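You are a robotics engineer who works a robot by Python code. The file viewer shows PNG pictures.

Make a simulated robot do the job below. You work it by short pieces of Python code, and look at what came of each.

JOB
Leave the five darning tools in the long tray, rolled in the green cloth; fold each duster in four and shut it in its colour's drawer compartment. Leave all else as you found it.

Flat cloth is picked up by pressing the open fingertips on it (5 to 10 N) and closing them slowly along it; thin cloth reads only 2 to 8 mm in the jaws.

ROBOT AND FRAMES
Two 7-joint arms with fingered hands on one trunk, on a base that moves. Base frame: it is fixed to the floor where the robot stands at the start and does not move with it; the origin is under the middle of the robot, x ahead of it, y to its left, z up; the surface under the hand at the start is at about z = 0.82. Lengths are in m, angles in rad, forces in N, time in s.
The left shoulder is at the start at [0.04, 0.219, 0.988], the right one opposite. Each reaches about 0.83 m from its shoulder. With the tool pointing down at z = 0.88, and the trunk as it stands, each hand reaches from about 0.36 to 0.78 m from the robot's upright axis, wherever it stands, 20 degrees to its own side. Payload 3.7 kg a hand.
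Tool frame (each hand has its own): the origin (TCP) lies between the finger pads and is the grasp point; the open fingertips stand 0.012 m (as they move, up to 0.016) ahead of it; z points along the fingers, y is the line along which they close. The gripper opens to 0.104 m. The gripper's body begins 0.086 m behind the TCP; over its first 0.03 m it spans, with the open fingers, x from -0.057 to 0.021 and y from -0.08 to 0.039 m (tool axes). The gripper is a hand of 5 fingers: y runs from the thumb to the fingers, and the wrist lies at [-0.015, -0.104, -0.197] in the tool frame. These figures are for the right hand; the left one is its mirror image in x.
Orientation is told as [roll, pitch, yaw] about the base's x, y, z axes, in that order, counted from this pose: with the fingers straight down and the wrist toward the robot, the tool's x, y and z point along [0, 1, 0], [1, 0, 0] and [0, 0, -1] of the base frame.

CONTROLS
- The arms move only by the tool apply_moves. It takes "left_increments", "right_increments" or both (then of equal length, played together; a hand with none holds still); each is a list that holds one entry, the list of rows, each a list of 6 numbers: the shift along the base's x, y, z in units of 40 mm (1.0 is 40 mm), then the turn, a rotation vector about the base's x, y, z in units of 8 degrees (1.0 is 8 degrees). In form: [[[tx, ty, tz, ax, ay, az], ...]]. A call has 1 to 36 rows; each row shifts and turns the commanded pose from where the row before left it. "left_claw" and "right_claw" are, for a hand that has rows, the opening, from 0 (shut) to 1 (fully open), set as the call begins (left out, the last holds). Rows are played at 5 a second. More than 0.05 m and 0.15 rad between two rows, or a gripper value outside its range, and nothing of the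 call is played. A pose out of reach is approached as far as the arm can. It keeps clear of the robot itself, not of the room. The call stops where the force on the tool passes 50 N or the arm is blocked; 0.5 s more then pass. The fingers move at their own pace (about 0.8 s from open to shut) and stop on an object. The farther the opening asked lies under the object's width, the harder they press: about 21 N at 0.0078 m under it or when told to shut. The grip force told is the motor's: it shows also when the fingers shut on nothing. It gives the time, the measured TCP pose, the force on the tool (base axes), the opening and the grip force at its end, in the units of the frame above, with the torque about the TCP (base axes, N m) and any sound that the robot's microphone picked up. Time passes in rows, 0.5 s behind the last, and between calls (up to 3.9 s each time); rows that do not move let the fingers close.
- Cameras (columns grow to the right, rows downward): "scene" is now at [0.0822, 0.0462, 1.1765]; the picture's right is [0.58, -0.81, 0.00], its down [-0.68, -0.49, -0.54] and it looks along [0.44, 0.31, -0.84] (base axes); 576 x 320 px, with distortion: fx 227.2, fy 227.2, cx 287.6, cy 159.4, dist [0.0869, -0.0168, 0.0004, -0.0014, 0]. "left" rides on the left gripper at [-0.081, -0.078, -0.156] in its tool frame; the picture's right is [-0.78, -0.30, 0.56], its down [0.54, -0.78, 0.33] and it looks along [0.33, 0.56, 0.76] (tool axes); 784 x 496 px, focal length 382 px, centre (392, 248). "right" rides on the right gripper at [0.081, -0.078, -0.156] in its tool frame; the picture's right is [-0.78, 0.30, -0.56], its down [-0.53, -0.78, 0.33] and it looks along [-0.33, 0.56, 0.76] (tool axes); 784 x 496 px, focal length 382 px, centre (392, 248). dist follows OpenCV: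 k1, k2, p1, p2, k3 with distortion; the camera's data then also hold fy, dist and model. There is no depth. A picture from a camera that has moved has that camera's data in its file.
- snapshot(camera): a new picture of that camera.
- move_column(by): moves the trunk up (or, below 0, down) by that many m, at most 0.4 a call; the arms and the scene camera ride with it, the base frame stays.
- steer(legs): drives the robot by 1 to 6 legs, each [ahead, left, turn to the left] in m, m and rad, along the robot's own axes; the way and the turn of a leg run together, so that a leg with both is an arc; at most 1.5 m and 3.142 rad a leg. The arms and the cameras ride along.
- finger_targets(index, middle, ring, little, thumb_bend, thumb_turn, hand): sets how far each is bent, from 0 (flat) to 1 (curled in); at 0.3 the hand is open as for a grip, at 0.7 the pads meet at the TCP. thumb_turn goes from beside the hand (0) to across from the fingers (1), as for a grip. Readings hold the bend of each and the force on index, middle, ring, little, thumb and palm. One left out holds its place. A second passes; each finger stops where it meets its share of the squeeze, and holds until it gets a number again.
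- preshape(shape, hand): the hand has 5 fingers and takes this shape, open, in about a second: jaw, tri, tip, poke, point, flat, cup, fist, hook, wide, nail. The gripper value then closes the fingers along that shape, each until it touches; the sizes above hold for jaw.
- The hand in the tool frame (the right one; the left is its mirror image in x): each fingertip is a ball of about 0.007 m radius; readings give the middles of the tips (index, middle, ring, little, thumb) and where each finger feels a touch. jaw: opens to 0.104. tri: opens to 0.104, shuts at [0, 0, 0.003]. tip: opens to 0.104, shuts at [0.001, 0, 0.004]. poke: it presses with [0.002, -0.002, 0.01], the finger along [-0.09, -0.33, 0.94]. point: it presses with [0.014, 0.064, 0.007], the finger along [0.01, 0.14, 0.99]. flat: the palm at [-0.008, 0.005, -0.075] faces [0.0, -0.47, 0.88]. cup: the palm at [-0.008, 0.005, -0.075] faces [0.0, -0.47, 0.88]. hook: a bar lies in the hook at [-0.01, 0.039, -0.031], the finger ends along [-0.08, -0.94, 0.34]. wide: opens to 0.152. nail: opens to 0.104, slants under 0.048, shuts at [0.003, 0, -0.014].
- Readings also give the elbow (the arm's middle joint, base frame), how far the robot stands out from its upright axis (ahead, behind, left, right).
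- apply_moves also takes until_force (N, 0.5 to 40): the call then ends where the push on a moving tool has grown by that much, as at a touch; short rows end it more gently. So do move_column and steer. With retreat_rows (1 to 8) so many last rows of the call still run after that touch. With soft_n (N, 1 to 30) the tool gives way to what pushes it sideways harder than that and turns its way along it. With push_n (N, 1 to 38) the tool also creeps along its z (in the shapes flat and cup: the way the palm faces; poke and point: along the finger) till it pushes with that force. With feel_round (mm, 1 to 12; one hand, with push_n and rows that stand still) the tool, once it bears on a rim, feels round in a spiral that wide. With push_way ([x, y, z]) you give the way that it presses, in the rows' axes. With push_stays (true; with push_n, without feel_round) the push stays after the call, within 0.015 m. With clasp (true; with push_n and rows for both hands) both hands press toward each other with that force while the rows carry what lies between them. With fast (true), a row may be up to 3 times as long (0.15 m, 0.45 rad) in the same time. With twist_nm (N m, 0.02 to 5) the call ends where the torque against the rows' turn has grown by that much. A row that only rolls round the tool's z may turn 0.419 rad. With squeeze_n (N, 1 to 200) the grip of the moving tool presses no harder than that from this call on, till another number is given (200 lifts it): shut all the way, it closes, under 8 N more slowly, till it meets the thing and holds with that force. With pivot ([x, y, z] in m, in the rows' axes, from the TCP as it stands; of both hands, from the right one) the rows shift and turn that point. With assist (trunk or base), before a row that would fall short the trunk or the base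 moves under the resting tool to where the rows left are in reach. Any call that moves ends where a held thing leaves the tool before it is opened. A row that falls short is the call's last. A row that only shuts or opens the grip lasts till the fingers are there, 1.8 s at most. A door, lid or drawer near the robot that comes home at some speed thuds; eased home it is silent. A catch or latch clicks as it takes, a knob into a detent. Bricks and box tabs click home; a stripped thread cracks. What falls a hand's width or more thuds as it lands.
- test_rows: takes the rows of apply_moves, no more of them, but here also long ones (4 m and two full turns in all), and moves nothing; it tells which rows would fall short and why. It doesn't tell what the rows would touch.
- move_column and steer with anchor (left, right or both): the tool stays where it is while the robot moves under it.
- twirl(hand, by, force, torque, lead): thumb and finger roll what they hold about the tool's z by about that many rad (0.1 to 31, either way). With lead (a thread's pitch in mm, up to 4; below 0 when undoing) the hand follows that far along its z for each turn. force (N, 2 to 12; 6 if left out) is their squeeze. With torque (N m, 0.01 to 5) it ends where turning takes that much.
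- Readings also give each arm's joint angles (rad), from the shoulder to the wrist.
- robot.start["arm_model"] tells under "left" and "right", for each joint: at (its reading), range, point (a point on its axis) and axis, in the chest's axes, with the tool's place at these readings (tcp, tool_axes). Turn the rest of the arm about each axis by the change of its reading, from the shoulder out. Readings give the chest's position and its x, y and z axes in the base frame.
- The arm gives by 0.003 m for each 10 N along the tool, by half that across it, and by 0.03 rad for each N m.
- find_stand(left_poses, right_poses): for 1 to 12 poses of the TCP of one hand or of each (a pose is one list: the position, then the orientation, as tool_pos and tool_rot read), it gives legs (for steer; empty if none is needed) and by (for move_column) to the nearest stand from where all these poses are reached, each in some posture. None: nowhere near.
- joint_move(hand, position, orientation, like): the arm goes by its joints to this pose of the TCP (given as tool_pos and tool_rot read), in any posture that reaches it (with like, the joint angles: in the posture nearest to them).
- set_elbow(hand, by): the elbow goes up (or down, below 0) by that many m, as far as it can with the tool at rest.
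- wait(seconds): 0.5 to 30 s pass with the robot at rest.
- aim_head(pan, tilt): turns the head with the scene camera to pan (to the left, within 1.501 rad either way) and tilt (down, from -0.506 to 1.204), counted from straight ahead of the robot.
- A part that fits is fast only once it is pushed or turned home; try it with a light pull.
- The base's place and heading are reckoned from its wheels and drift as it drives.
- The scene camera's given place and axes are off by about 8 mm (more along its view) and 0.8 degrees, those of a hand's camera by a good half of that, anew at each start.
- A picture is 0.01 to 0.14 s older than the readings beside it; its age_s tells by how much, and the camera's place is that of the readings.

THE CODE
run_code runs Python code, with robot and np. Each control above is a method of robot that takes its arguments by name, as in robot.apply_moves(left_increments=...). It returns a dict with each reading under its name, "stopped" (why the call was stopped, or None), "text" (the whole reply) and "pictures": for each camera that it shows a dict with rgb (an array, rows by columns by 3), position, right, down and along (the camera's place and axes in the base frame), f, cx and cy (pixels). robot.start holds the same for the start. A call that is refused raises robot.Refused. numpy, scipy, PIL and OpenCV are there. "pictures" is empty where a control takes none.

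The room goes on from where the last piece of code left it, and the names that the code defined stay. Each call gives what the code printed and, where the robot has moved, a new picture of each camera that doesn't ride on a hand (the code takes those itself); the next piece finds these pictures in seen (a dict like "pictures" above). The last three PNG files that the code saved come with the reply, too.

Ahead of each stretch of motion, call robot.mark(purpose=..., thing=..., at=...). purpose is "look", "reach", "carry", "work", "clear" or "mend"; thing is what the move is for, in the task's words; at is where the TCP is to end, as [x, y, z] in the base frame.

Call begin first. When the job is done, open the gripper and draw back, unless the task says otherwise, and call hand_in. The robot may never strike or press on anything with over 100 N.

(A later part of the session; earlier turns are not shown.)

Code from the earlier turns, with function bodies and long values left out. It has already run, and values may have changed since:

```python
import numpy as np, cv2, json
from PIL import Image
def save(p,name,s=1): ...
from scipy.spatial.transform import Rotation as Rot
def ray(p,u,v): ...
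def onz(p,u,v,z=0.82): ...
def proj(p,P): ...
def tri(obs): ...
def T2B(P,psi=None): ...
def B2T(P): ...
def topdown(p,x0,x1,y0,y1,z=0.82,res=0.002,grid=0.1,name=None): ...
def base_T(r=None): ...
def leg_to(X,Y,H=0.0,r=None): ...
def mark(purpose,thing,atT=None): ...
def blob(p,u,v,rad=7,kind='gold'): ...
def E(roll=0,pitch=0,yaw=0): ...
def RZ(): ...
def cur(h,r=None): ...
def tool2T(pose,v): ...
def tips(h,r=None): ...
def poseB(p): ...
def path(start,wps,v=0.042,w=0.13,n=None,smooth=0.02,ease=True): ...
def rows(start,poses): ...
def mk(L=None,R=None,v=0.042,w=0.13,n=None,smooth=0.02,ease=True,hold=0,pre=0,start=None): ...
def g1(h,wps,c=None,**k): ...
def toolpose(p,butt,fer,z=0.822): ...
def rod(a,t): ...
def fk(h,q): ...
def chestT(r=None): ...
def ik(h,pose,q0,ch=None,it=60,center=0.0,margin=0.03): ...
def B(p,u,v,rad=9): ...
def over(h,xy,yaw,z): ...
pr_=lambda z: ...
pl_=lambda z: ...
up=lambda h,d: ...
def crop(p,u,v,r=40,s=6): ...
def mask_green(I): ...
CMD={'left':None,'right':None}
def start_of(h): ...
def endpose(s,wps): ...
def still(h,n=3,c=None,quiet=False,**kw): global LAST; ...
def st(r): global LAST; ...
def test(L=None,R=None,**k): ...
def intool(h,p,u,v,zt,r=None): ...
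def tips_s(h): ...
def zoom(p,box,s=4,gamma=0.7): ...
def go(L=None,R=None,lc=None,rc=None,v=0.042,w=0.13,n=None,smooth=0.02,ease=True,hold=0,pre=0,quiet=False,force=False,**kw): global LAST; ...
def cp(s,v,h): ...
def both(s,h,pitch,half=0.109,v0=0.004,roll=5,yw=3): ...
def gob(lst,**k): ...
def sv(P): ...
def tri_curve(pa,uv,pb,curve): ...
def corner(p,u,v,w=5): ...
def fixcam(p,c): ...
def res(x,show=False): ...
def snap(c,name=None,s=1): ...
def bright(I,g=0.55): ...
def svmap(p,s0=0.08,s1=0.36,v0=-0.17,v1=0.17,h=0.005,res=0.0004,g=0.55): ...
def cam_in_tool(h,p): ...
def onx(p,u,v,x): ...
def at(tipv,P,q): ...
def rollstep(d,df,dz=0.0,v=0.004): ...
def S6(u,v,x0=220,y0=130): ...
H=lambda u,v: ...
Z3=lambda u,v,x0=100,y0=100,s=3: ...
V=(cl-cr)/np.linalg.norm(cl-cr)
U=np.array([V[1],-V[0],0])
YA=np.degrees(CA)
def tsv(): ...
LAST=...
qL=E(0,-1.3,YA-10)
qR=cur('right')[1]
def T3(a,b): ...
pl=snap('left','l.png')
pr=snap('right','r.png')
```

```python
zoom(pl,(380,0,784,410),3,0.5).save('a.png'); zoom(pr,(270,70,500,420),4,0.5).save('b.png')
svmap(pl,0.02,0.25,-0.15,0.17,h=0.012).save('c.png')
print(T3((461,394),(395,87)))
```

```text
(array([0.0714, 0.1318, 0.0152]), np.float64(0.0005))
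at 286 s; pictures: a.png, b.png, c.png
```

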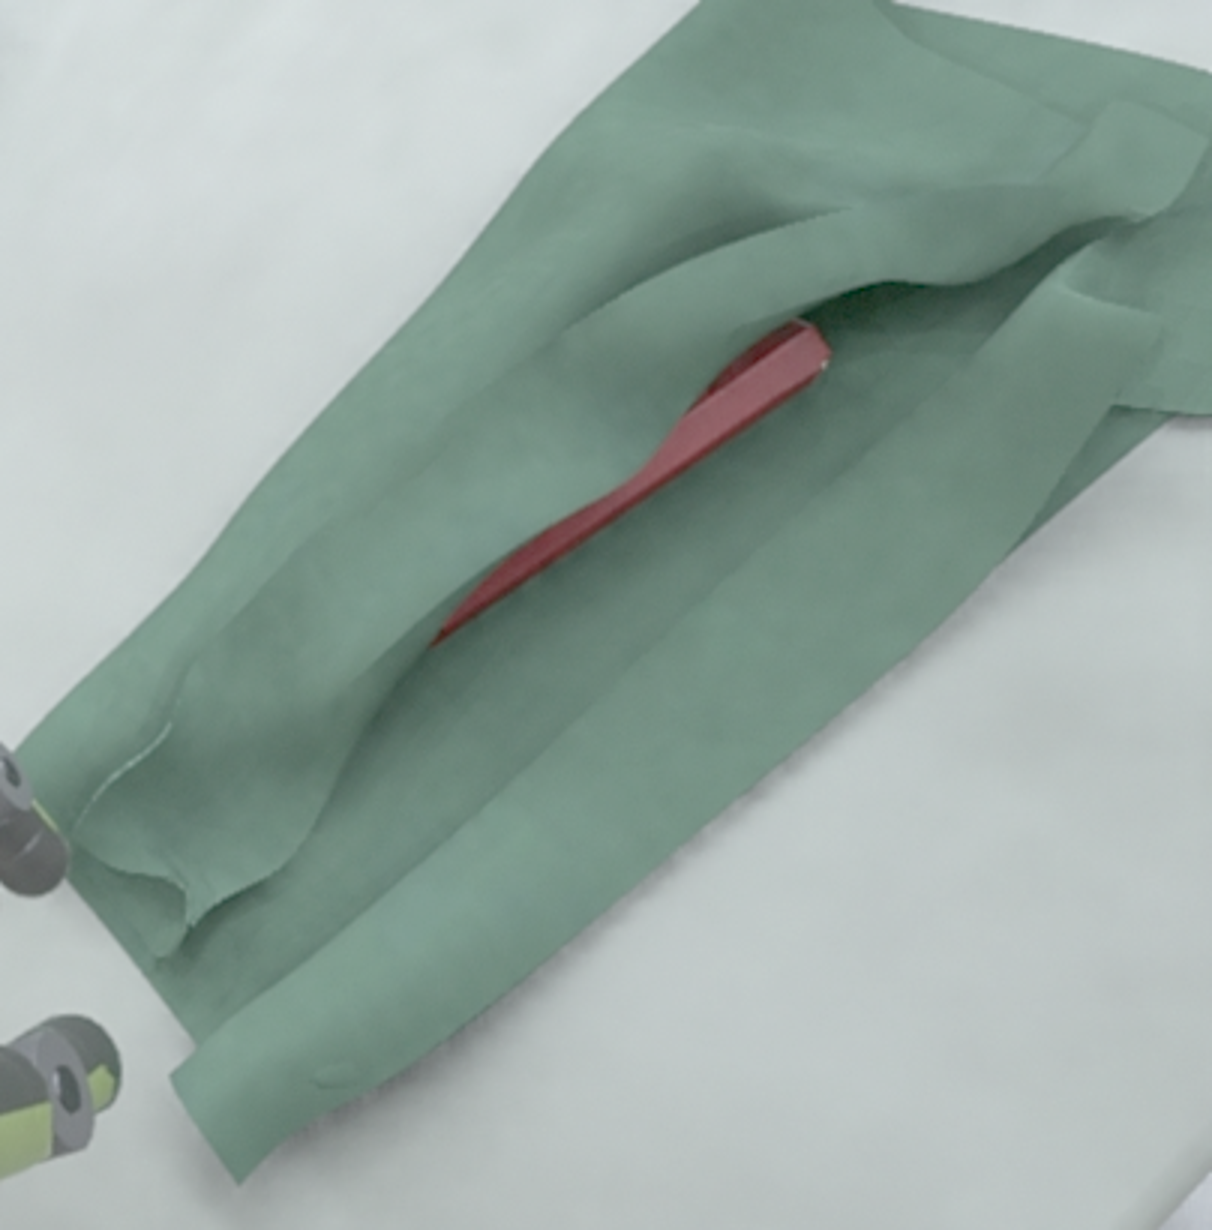

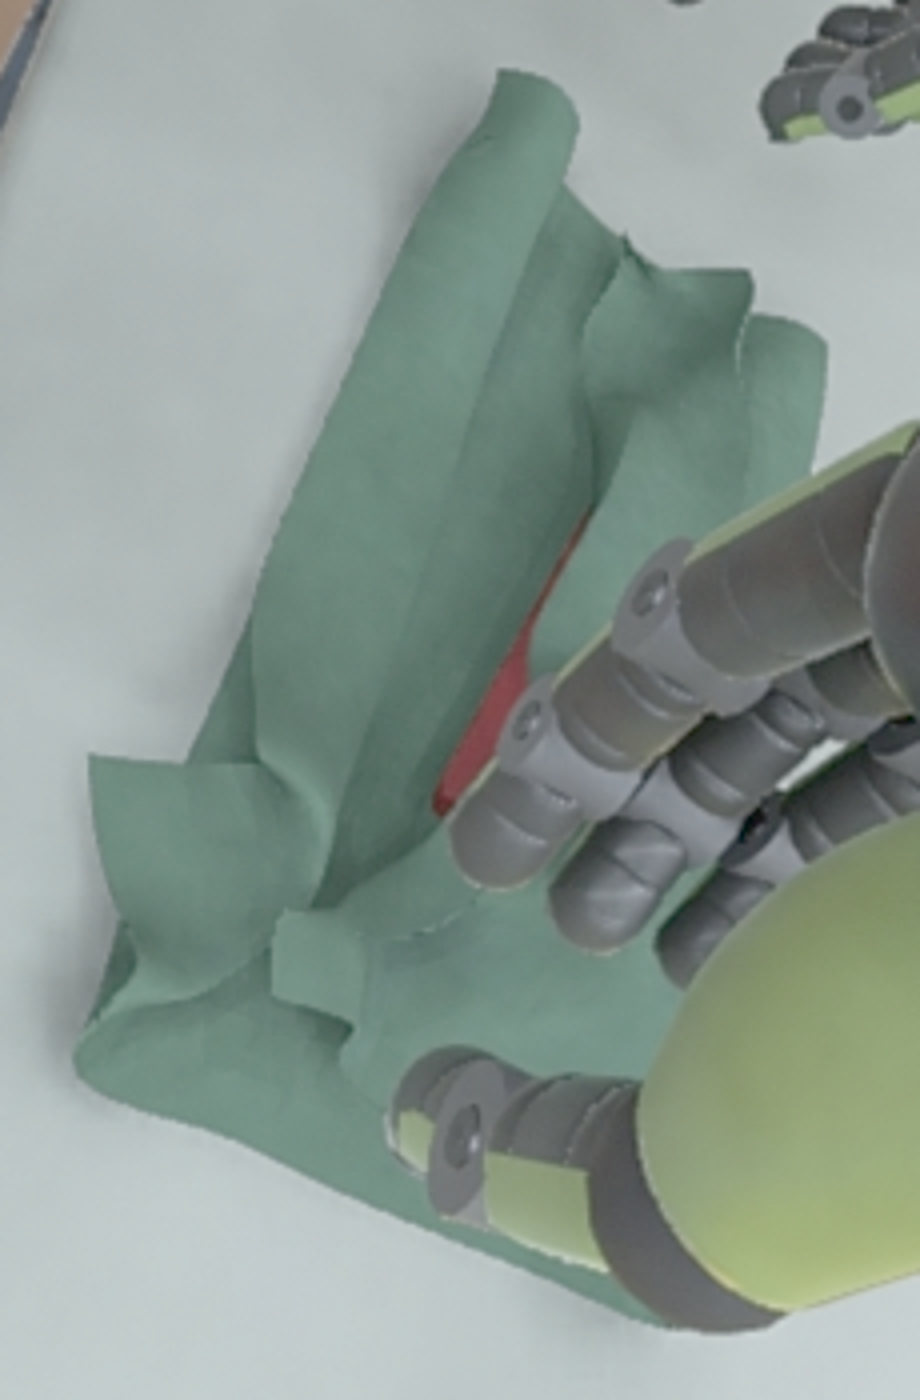

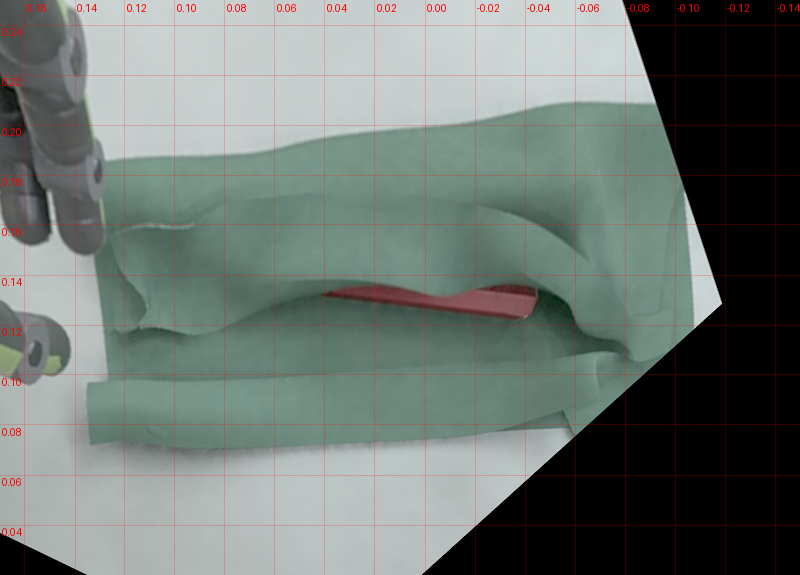

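```python
ps=snap('scene')
zoom(ps,(240,190,360,270),8,0.5).save('a.png')
import copy
pold=dict(pr); pold['position']=np.array(pr['position'])+T2B(np.array([0.478,0.7028,0.8568])-cur('right')[0])
for n,a,b in (('corner',(292,259),(268,247)),('pleat',(335,262),(322,251)),('crease end',(289,335),(257,343)),('side notch',(303,310),(278,324))):
    P,e=tri([(pr,*a),(pold,*b)]); print(n,np.round(sv(B2T(P)),4),np.round(e,4))
for h in (0.0,0.01,0.02,0.03): print(h,np.round(sv(B2T(onz(pr,292,259,0.82+h))),4),np.round(sv(B2T(onz(pr,289,335,0.82+h))),4),np.round(proj(ps,onz(pr,292,259,0.82+h)[None]),1))
```

```text
corner [ 0.0665 -0.0756  0.0068] [0.0002 0.0002]
pleat [ 0.0886 -0.0703  0.0237] [0.0003 0.0003]
crease end [ 0.0799 -0.1279  0.0323] [0.0004 0.0004]
side notch [ 0.0749 -0.1262  0.0636] [0.0023 0.0023]
0.0 [ 0.0677 -0.0718  0.    ] [ 0.0886 -0.1177  0.    ] [[324.4 262.6]]
0.01 [ 0.066  -0.0771  0.01  ] [ 0.086  -0.1209  0.01  ] [[327.1 262.3]]
0.02 [ 0.0643 -0.0823  0.02  ] [ 0.0834 -0.1242  0.02  ] [[329.9 262. ]]
0.03 [ 0.0626 -0.0875  0.03  ] [ 0.0808 -0.1275  0.03  ] [[332.8 261.6]]
at 286 s; pictures: a.png
```

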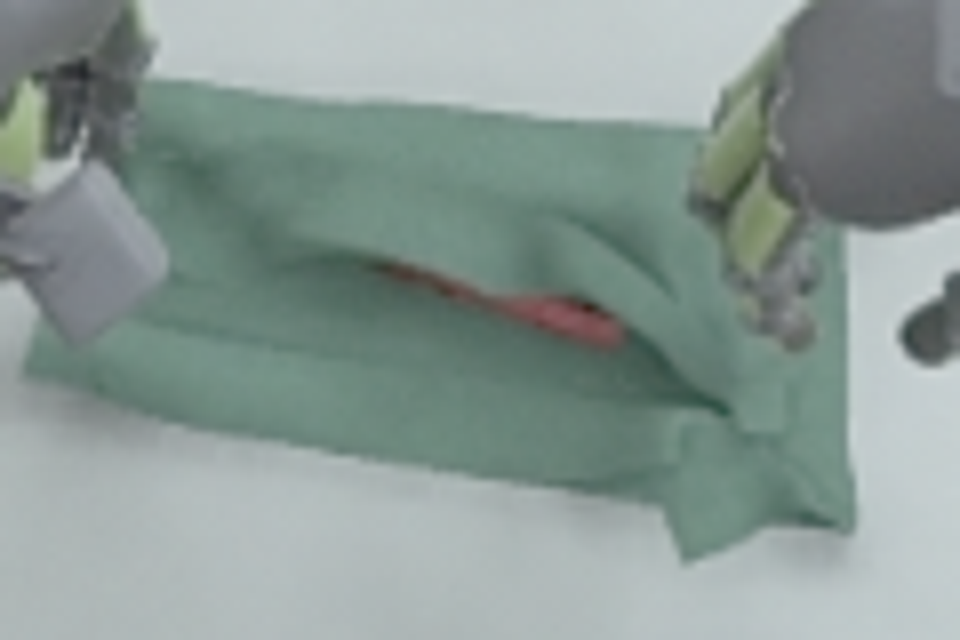

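```python
print(base_T())
CMD['left']=None; CMD['right']=None
for dy in (15,25):
    qL=E(0,-1.3,YA-dy); qR=E(0,-1.3,YA+dy)
    print(dy); test(L=[(cp(0.10,0.10,0.05),qL),(cp(0.10,0.10,0.012),qL),(cp(0.04,0.10,0.012),qL)],R=[(cp(0.10,-0.07,0.05),qR),(cp(0.10,-0.07,0.012),qR),(cp(0.065,-0.08,0.012),qR)])
print(LAST['left_joint_angles'] if 'left_joint_angles' in LAST else [k for k in LAST])
```

```text
[ 0.1015  0.8124 -0.002 ]
15
14 rows: every row is in reach
25
13 rows: every row is in reach
['stopped', 'text', 'time_s', 'left_tool_pos', 'left_tool_rot', 'left_ft_force', 'left_ft_torque', 'left_gripper_width', 'left_grip_force', 'left_shape', 'left_bend', 'left_finger forces', 'left_fingertips', 'left_joint angles', 'left_elbow', 'right_tool_pos', 'right_tool_rot', 'right_ft_force', 'right_ft_torque', 'right_gripper_width', 'right_grip_force', 'right_shape', 'right_bend', 'right_finger forces', 'right_fingertips', 'right_joint angles', 'right_elbow', "left joints allow a turn about the tool's z of", "right joints allow a turn about the tool's z of", 'trunk travel left (down, up)', 'robot x, y, heading', 'stands out', 'chest position', 'chest axes', 'head pan, tilt', 'pictures']
at 286 s; pictures: scene
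```

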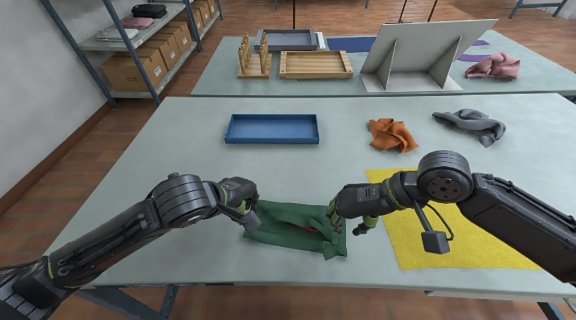

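```python
qL=E(0,-1.3,YA-12); qR=E(0,-1.3,YA+22)
mark('reach','green cloth',cp(0.099,0.01,0.035))
r=go(L=[(cp(0.099,0.094,0.036),qL)],R=[(cp(0.104,-0.09,0.062),E(0,-1.3,YA+45)),(cp(0.099,-0.076,0.042),qR)],lc=0.19,rc=0.29,v=0.02,w=0.14)
tsv()
pl=snap('left','l.png'); pr=snap('right','r.png')
a=svmap(pl,0.03,0.22,0.0,0.17,h=0.006,res=0.0003); b=svmap(pr,0.03,0.22,-0.15,0.02,h=0.006,res=0.0003)
I=Image.new('RGB',(a.width+b.width,a.height)); I.paste(a,(0,0)); I.paste(b,(a.width,0)); I.save('a.png')
```

```text
t=288.9 stop=None
 l T[0.4868 0.8861 0.858 ] e[  0.1  -1.5 -25. ] F[0.6 0.5 1.2] w=0.0200 g=0.0 ff=[0.1, 0.0, 0.0, 0.0, 0.0, 0.0]
 r T[0.4467 0.7187 0.8609] e[-0.2 -1.1  8.5] F[ 0.2  0.1 -0.2] w=0.0288 g=0.0 ff=[0.0, 0.0, 0.0, 0.0, 0.0, 0.1]
[array([0.1163, 0.0853, 0.0345]), array([0.1184, 0.1022, 0.0345]), array([0.0814, 0.0984, 0.0349])] [array([ 0.1184, -0.0634,  0.0371]), array([ 0.1245, -0.0791,  0.0373]), array([ 0.0777, -0.0855,  0.0374])]
at 289 s; pictures: scene, l.png, r.png, a.png
```

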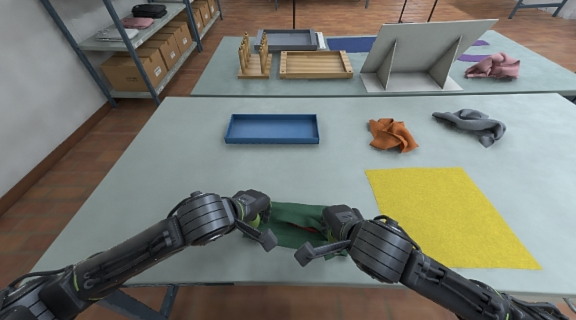

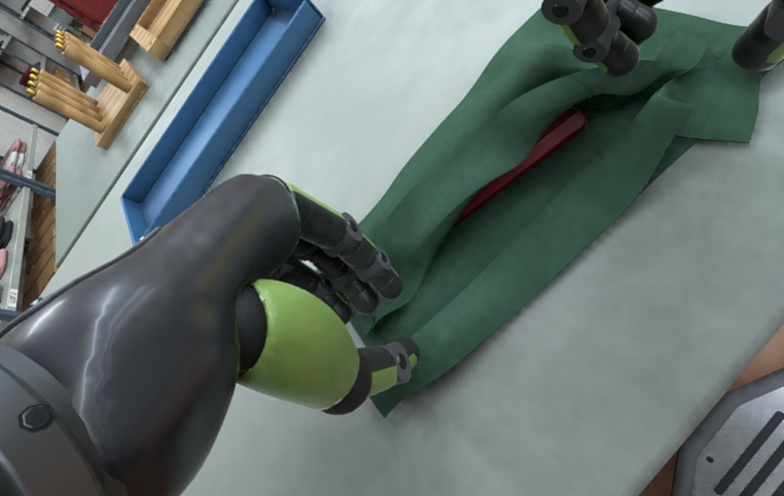

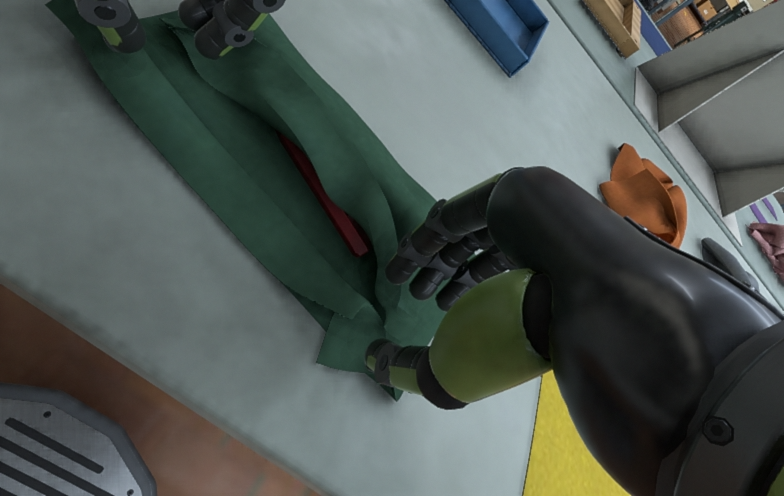

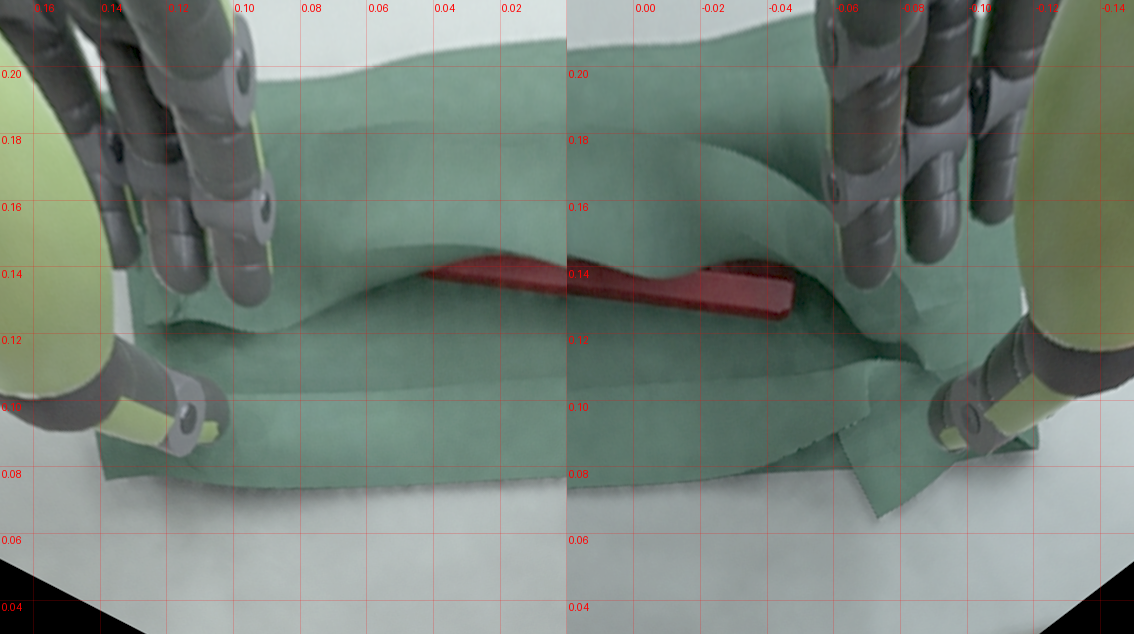

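```python
mark('work','green cloth',cp(0.09,0.01,0.012))
r=go(L=[(cp(0.099,0.094,0.016),qL)],R=[(cp(0.0995,-0.072,0.018),qR)],v=0.012,quiet=True)
r=still('both',6,push_n=5); tsv()
cl=cur('left'); cr=cur('right')
r=go(L=[(cl[0]-0.018*U+0.003*V,cl[1])],R=[(cr[0],cr[1])],lc=0.74,rc=0.84,n=4,hold=3,push_n=5,force=True); tsv()
pl=snap('left','l.png'); pr=snap('right','r.png')
```

```text
t=291.7 stop=None
 l T[0.4864 0.8842 0.8329] e[  0.1  -1.5 -25. ] F[-0.5 -0.4  2.7] w=0.0205 g=0.1 ff=[0.1, 0.0, 0.0, 0.0, 0.1, 0.1]
 r T[0.4482 0.7235 0.8312] e[-0.2 -1.1  8.5] F[ 0.3 -0.1  3.2] w=0.0299 g=0.0 ff=[0.0, 0.0, 0.1, 0.0, 0.1, 0.0]
[array([0.1163, 0.0834, 0.0094]), array([0.1185, 0.1003, 0.0094]), array([0.0822, 0.0963, 0.0099])] [array([ 0.1188, -0.0583,  0.0074]), array([ 0.1241, -0.0744,  0.0083]), array([ 0.079 , -0.0803,  0.0085])]
t=293.7 stop=None
 l T[0.47   0.8922 0.8322] e[ -0.1  -1.1 -24.9] F[-1.1  0.3  6.9] w=0.0700 g=1.1 ff=[0.0, 0.1, 0.0, 0.0, 0.5, 0.1]
 r T[0.447  0.7223 0.8323] e[-0.2 -1.   8.5] F[-1.   0.   7.5] w=0.0829 g=1.5 ff=[0.0, 0.0, 0.0, 0.1, 1.7, 0.0]
[array([0.1174, 0.0832, 0.0093]), array([0.1236, 0.0991, 0.0082]), array([0.0386, 0.1057, 0.0091])] [array([ 0.1385, -0.0514,  0.0086]), array([ 0.1525, -0.0648,  0.0091]), array([ 0.056 , -0.0924,  0.0095])]
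at 294 s; pictures: scene, l.png, r.png
```

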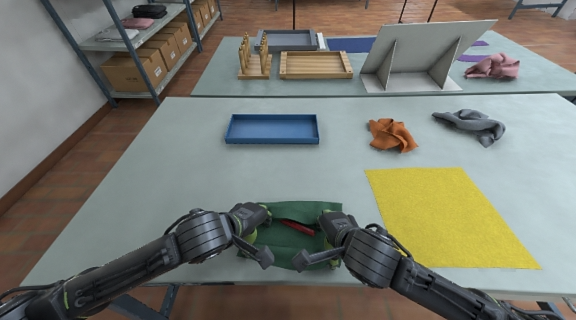

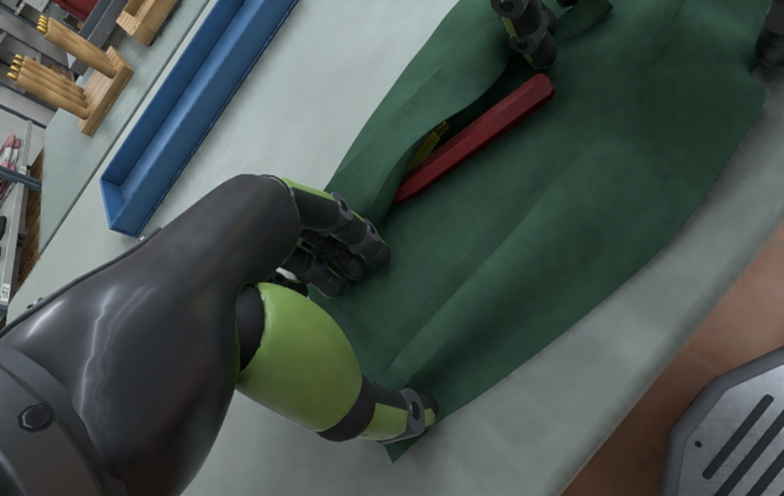

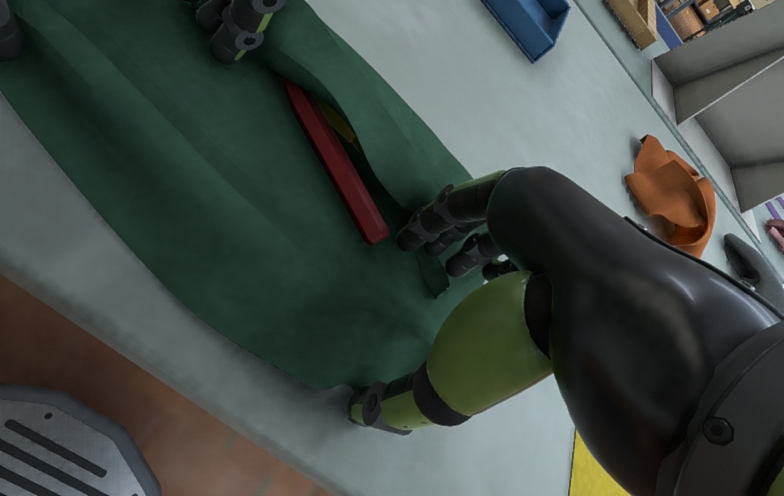

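```python
def both_map(s0,s1,h=0.004,res=0.0003,vm=0.01,g=0.45,vl=0.17,vr=-0.16):
    a=svmap(pl,s0,s1,vm,vl,h=h,res=res,g=g); b=svmap(pr,s0,s1,vr,vm,h=h,res=res,g=g)
    I=Image.new('RGB',(a.width+b.width,a.height)); I.paste(a,(0,0)); I.paste(b,(a.width,0)); return I
both_map(0.0,0.23).save('a.png')
svmap(pl,0.0,0.23,-0.15,0.17,h=0.004,res=0.0003,g=0.45).save('b.png')
zoom(pr,(100,0,520,440),2,0.4).save('c.png')
```

```text
at 294 s; pictures: a.png, b.png, c.png
```

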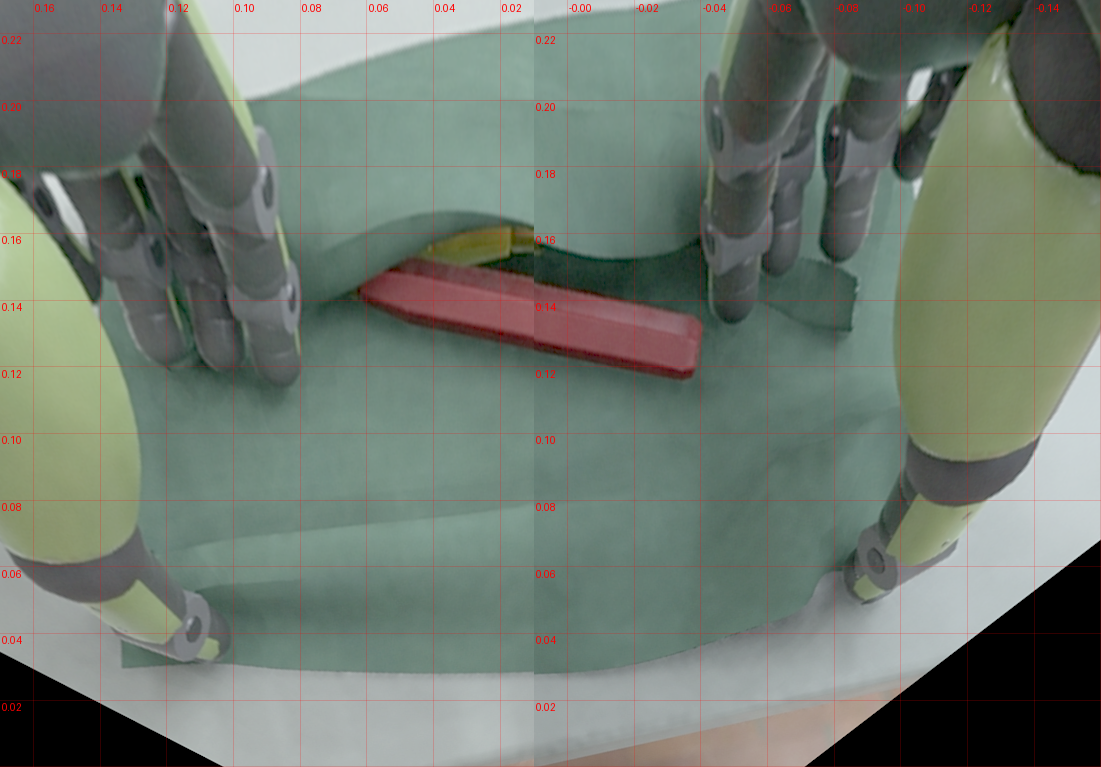

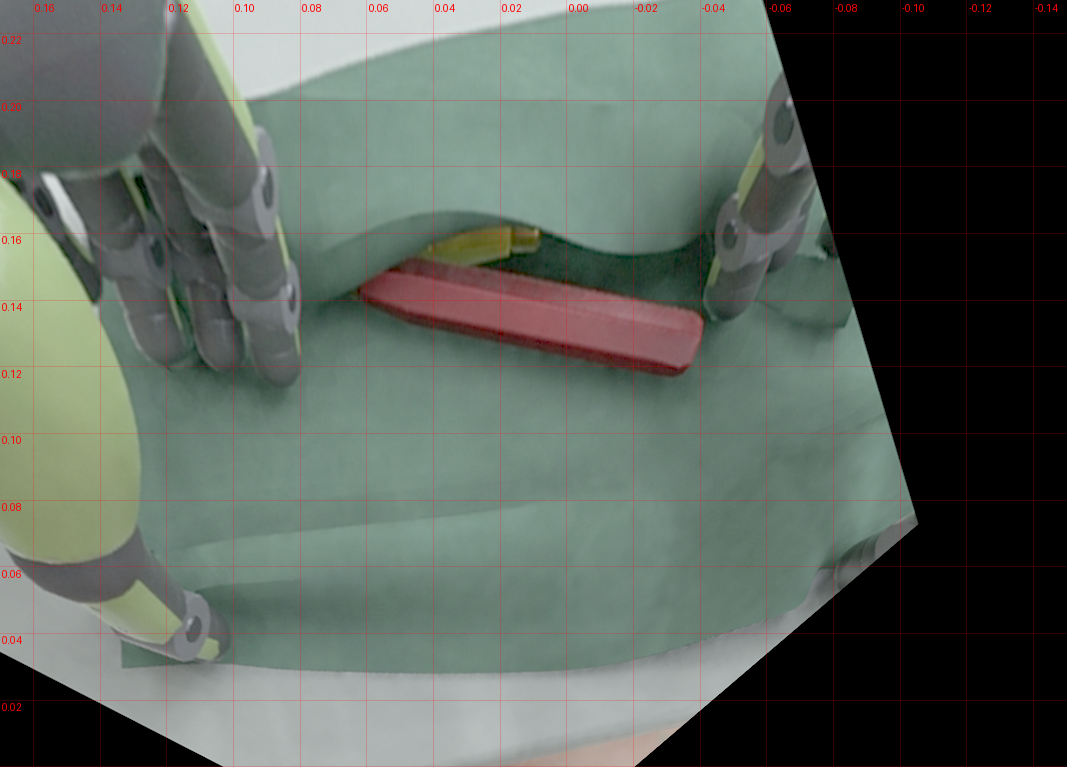

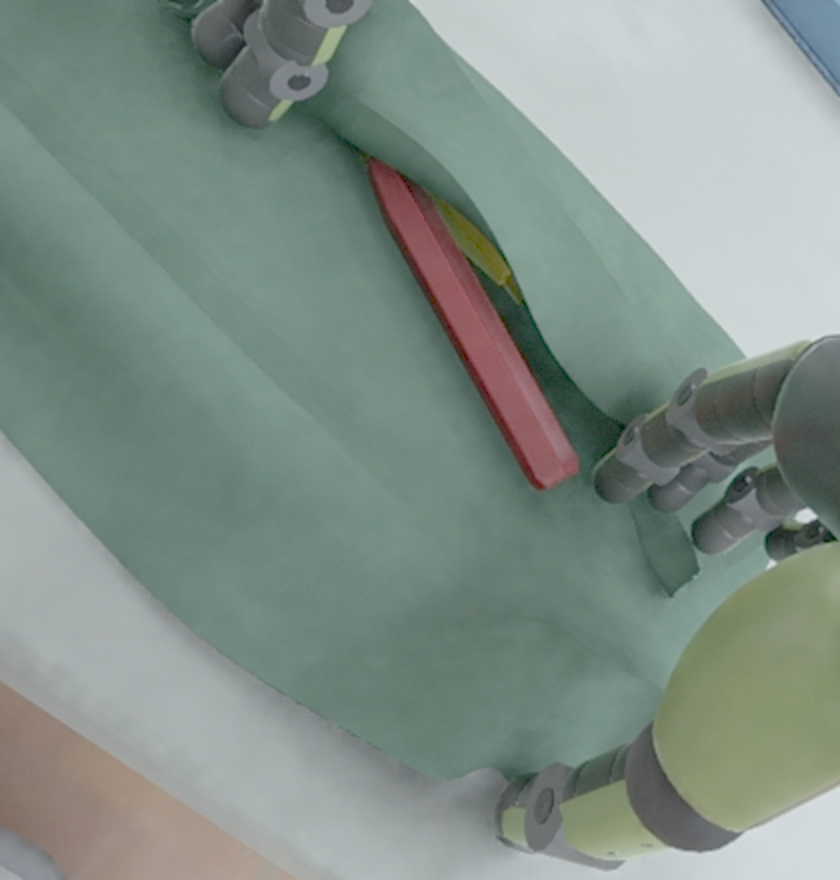

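```python
CMD['left']=None; CMD['right']=None
cl=cur('left'); cr=cur('right')
mark('reach','green cloth',cp(0.07,0.01,0.02))
r=go(L=[(cl[0]+[0,0,0.012],qL)],R=[(cr[0]+[0,0,0.014]-0.003*U,qR)],n=2,ease=False,quiet=True)
r=go(L=[(cp(0.060,0.099,0.026),qL)],R=[(cp(0.088,-0.079,0.028),qR)],lc=0.31,rc=0.33,v=0.012)
tsv()
pl=snap('left','l.png'); pr=snap('right','r.png')
both_map(0.0,0.23).save('a.png')
```

```text
t=296.0 stop=None
 l T[0.4498 0.8991 0.8435] e[ -0.2  -1.7 -25.4] F[ 0.6 -0.4 -0.5] w=0.0312 g=0.1 ff=[0.1, 0.0, 0.1, 0.1, 0.0, 0.1]
 r T[0.4374 0.7197 0.845 ] e[-0.3 -1.4  8.5] F[-0.6 -0.1 -0.2] w=0.0361 g=0.1 ff=[0.0, 0.1, 0.0, 0.0, 0.0, 0.0]
[array([0.082 , 0.0885, 0.0199]), array([0.0851, 0.1049, 0.0203]), array([0.0359, 0.1035, 0.0193])] [array([ 0.11  , -0.0642,  0.0218]), array([ 0.1183, -0.079 ,  0.022 ]), array([ 0.0673, -0.0882,  0.0215])]
at 296 s; pictures: scene, l.png, r.png, a.png
```

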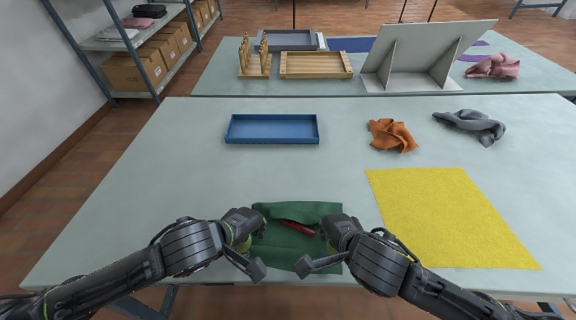

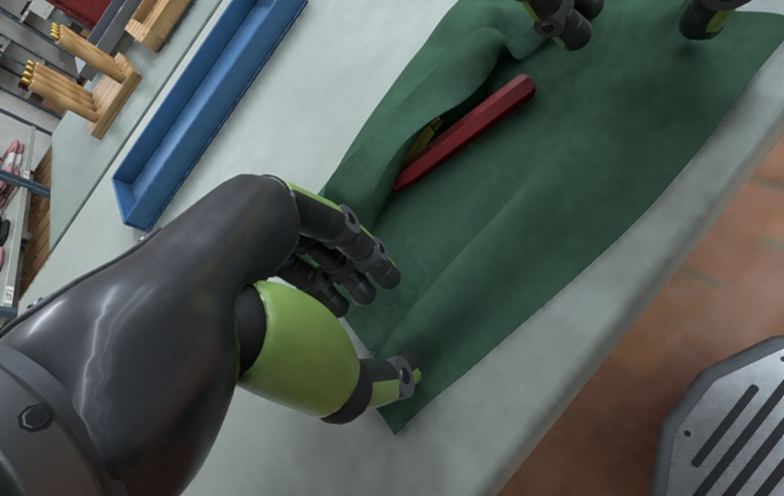

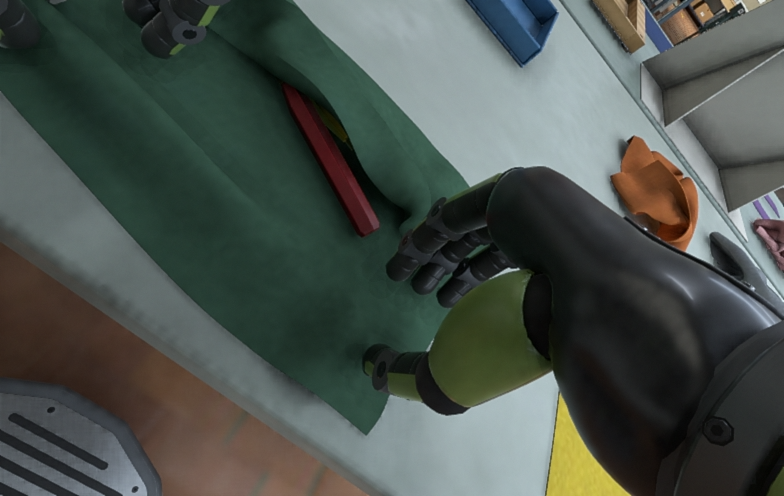

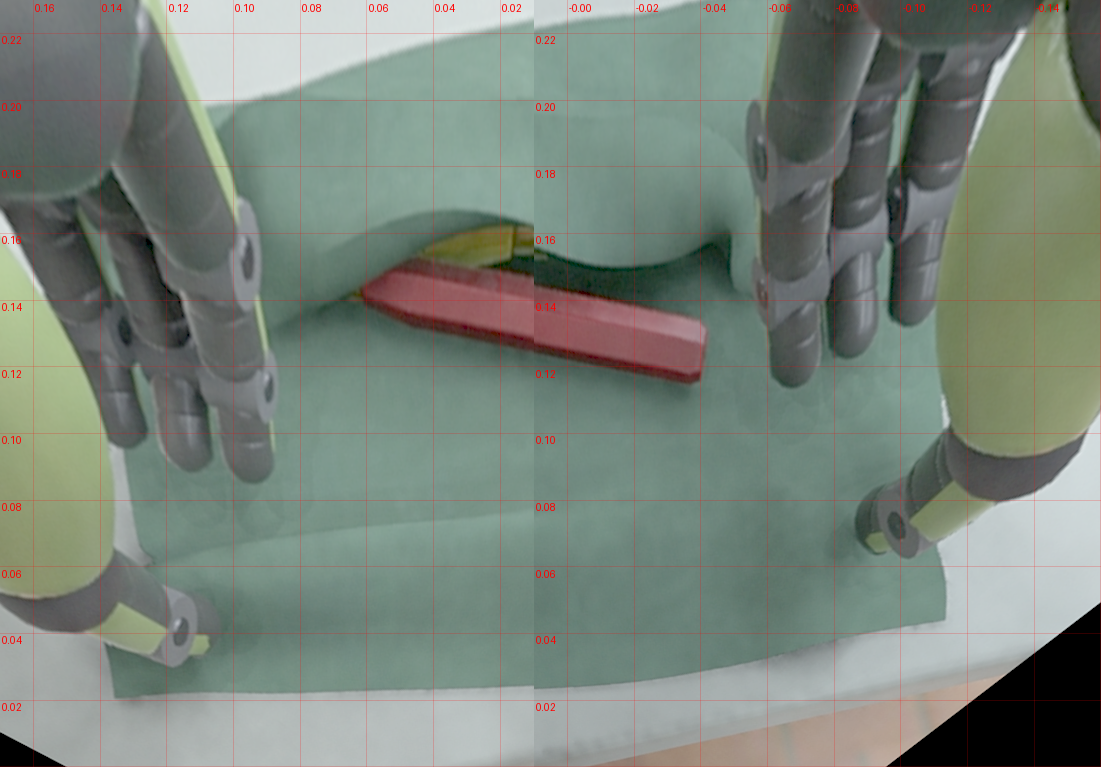

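```python
mark('reach','green cloth',cp(0.062,0.01,0.012))
r=go(L=[(cp(0.055,0.099,0.023),qL),(cp(0.054,0.099,0.0155),qL)],R=[(cp(0.075,-0.078,0.026),qR),(cp(0.0705,-0.077,0.016),qR)],v=0.01,quiet=True)
r=still('both',6,push_n=8); tsv()
mark('work','green cloth',cp(0.062,0.01,0.012))
r=still('both',10,c=0.0,push_n=7,squeeze_n=7.6); tsv()
pl=snap('left','l.png'); pr=snap('right','r.png')
```

```text
t=299.2 stop=None
 l T[0.4441 0.9007 0.8324] e[ -0.2  -1.6 -25.5] F[-0.3  0.9  7.1] w=0.0326 g=0.0 ff=[0.0, 0.0, 0.1, 0.0, 3.6, 0.1]
 r T[0.4203 0.726  0.8317] e[-0.3 -1.4  8.5] F[ 0.1 -0.4  7. ] w=0.0356 g=6.2 ff=[0.0, 0.0, 0.1, 0.0, 1.4, 0.1]
[array([0.0761, 0.0887, 0.0088]), array([0.0793, 0.105 , 0.0091]), array([0.0313, 0.1035, 0.0086])] [array([ 0.0919, -0.062 ,  0.0085]), array([ 0.0997, -0.0768,  0.0086]), array([ 0.049 , -0.0867,  0.0081])]
t=302.5 stop=None
 l T[0.4436 0.9007 0.8327] e[ -0.2  -2.1 -25.4] F[-0.3 -0.5  6.9] w=0.0000 g=7.2 ff=[0.0, 0.1, 0.1, 0.1, 0.0, 0.0]
 r T[0.4208 0.7269 0.8344] e[-0.1 -1.6  8.5] F[-0.9  0.4  7.5] w=0.0000 g=7.5 ff=[0.1, 0.0, 0.1, 0.0, 0.1, 0.1]
[array([0.0584, 0.0911, 0.0077]), array([0.0582, 0.1107, 0.0075]), array([0.0438, 0.0984, 0.009 ])] [array([ 0.072 , -0.0687,  0.0103]), array([ 0.0787, -0.085 ,  0.0095]), array([ 0.0623, -0.0795,  0.0098])]
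at 303 s; pictures: scene, l.png, r.png
```

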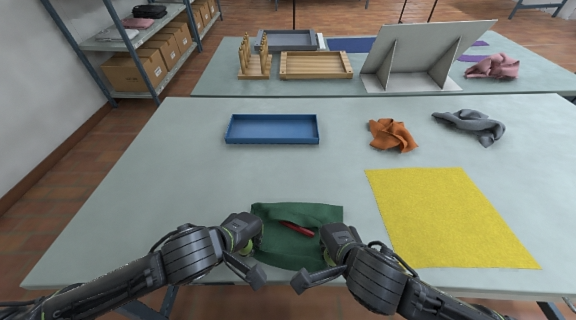

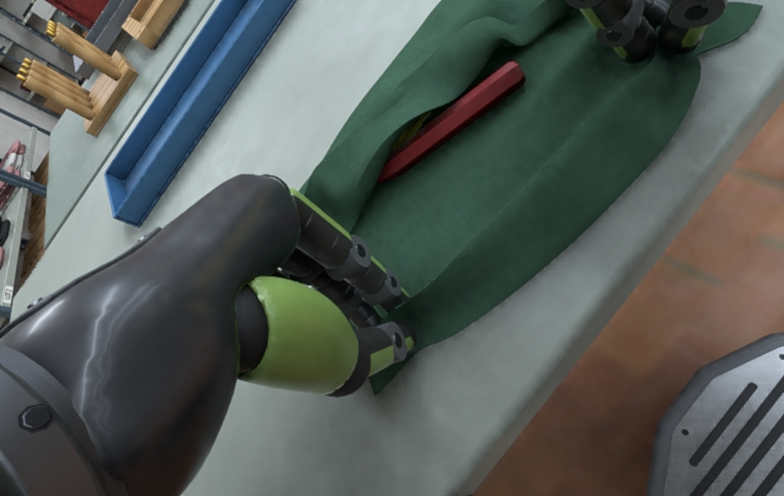

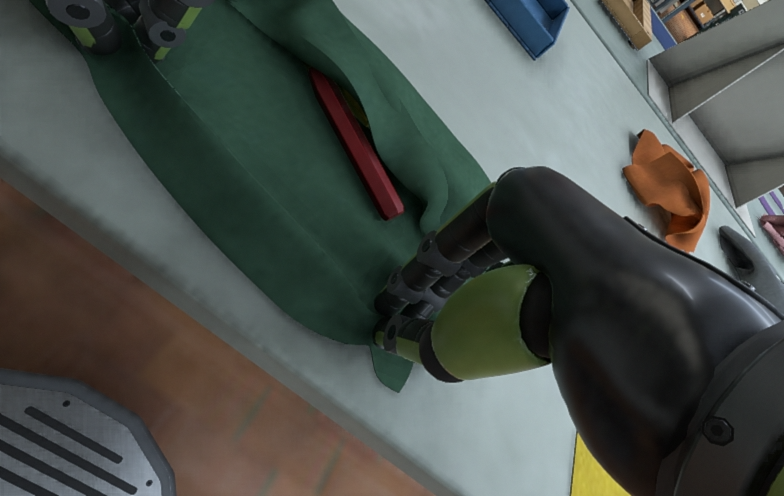

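```python
zoom(pr,(300,240,470,410),5,0.4).save('a.png')
r=go(L=[(cp(0.058,0.099,0.034),qL)],R=[(cp(0.073,-0.077,0.036),qR)],v=0.01)
pl=snap('left','l.png'); pr=snap('right','r.png')
```

```text
t=303.8 stop=None
 l T[0.4477 0.9013 0.8518] e[  0.1  -0.9 -25.8] F[0.3 0.6 0.9] w=0.0000 g=7.5 ff=[0.0, 0.0, 0.1, 0.1, 0.0, 0.1]
 r T[0.4209 0.723  0.8523] e[-0.2 -1.4  8.7] F[ 0.7  0.  -0.1] w=0.0000 g=7.7 ff=[0.0, 0.0, 0.0, 0.0, 0.0, 0.0]
at 304 s; pictures: scene, a.png, l.png, r.png
```

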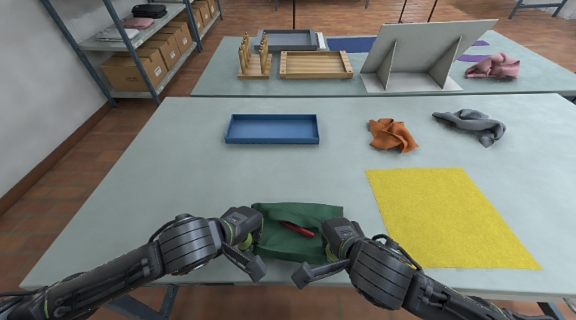

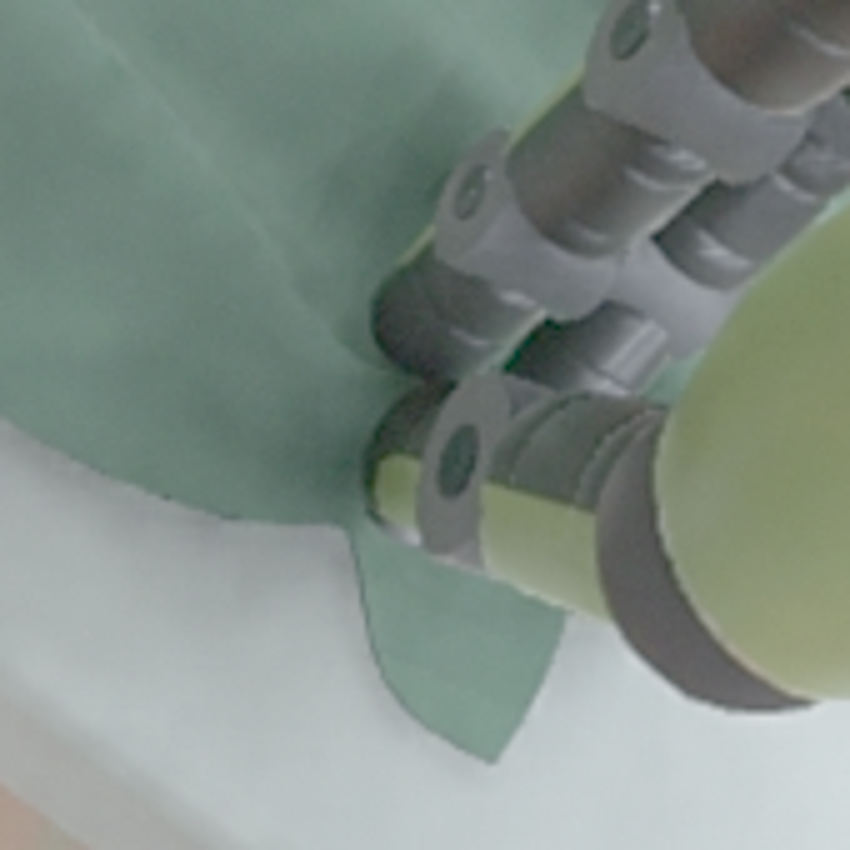

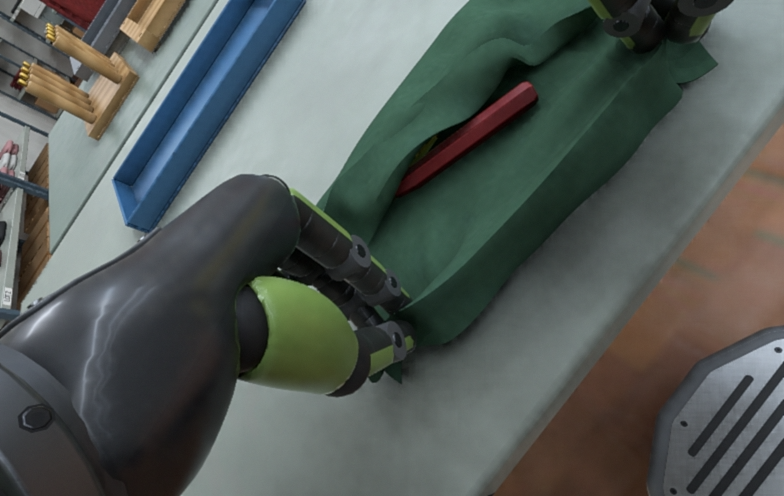

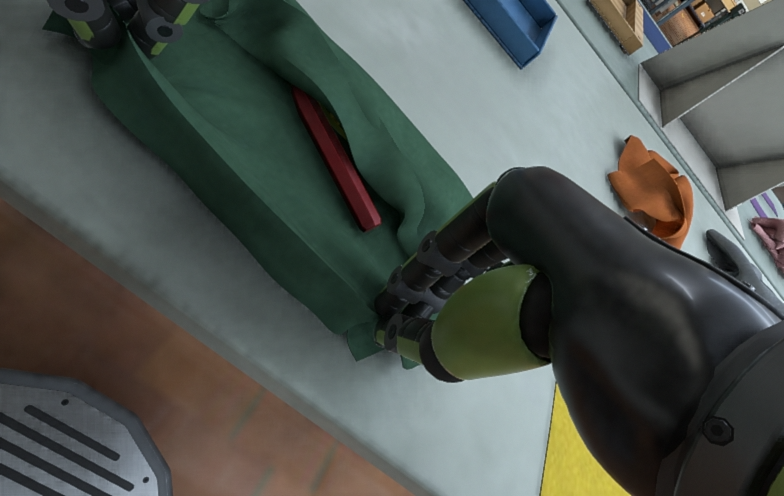

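```python
r=go(L=[(cp(0.068,0.10,0.058),qL),(cp(0.092,0.101,0.078),qL)],R=[(cp(0.084,-0.078,0.06),qR),(cp(0.108,-0.079,0.08),qR)],v=0.014)
pl=snap('left','l.png'); pr=snap('right','r.png')
both_map(0.03,0.26,h=0.012).save('a.png')
```

```text
Traceback (most recent call last):
  File "code110", line 1, in <module>
    r=go(L=[(cp(0.068,0.10,0.058),qL),(cp(0.092,0.101,0.078),qL)],R=[(cp(0.084,-0.078,0.06),qR),(cp(0.108,-0.079,0.08),qR)],v=0.014)
  File "code34", line 10, in go
    if 'fall short' in t: raise RuntimeError('\n'.join(l for l in t.split('\n') if 'fingertips' not in l))
                          ^^^^^^^^^^^^^^^^^^^^^^^^^^^^^^^^^^^^^^^^^^^^^^^^^^^^^^^^^^^^^^^^^^^^^^^^^^^^^^^^
RuntimeError: right hand would fall short: row 3 (row 3: joint 4 at its end (1 is at the shoulder); short by 0.011 m and 0.0 rad; another posture of the arm reaches the last pose; with assist the robot looks for a place from which the rows are in reach)
at 304 s; pictures: scene
```

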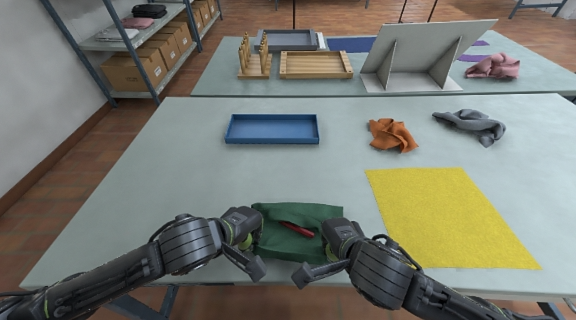

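```python
V2=Rot.from_euler('z',-7,degrees=True).apply([0,1,0])
def lean(q,a,ax=None): return Rot.from_rotvec((V2 if ax is None else np.array(ax))*np.radians(a))*q
r=go(L=[(cp(0.07,0.10,0.056),lean(qL,8)),(cp(0.094,0.101,0.076),lean(qL,14))],R=[(cp(0.087,-0.078,0.058),lean(qR,8)),(cp(0.11,-0.079,0.078),lean(qR,14))],v=0.014)
pl=snap('left','l.png'); pr=snap('right','r.png')
both_map(0.03,0.26,h=0.012).save('a.png')
```

```text
t=306.2 stop=None
 l T[0.4827 0.8934 0.8927] e[ -4.6  12.5 -26.2] F[ 0.6  0.2 -0.1] w=0.0000 g=8.2 ff=[0.0, 0.0, 0.0, 0.1, 0.0, 0.0]
 r T[0.4563 0.7162 0.894 ] e[ 4.2 12.3  9.1] F[ 0.5  1.6 -0.3] w=0.0000 g=7.6 ff=[0.0, 0.0, 0.0, 0.1, 0.0, 0.1]
at 306 s; pictures: scene, l.png, r.png, a.png
```

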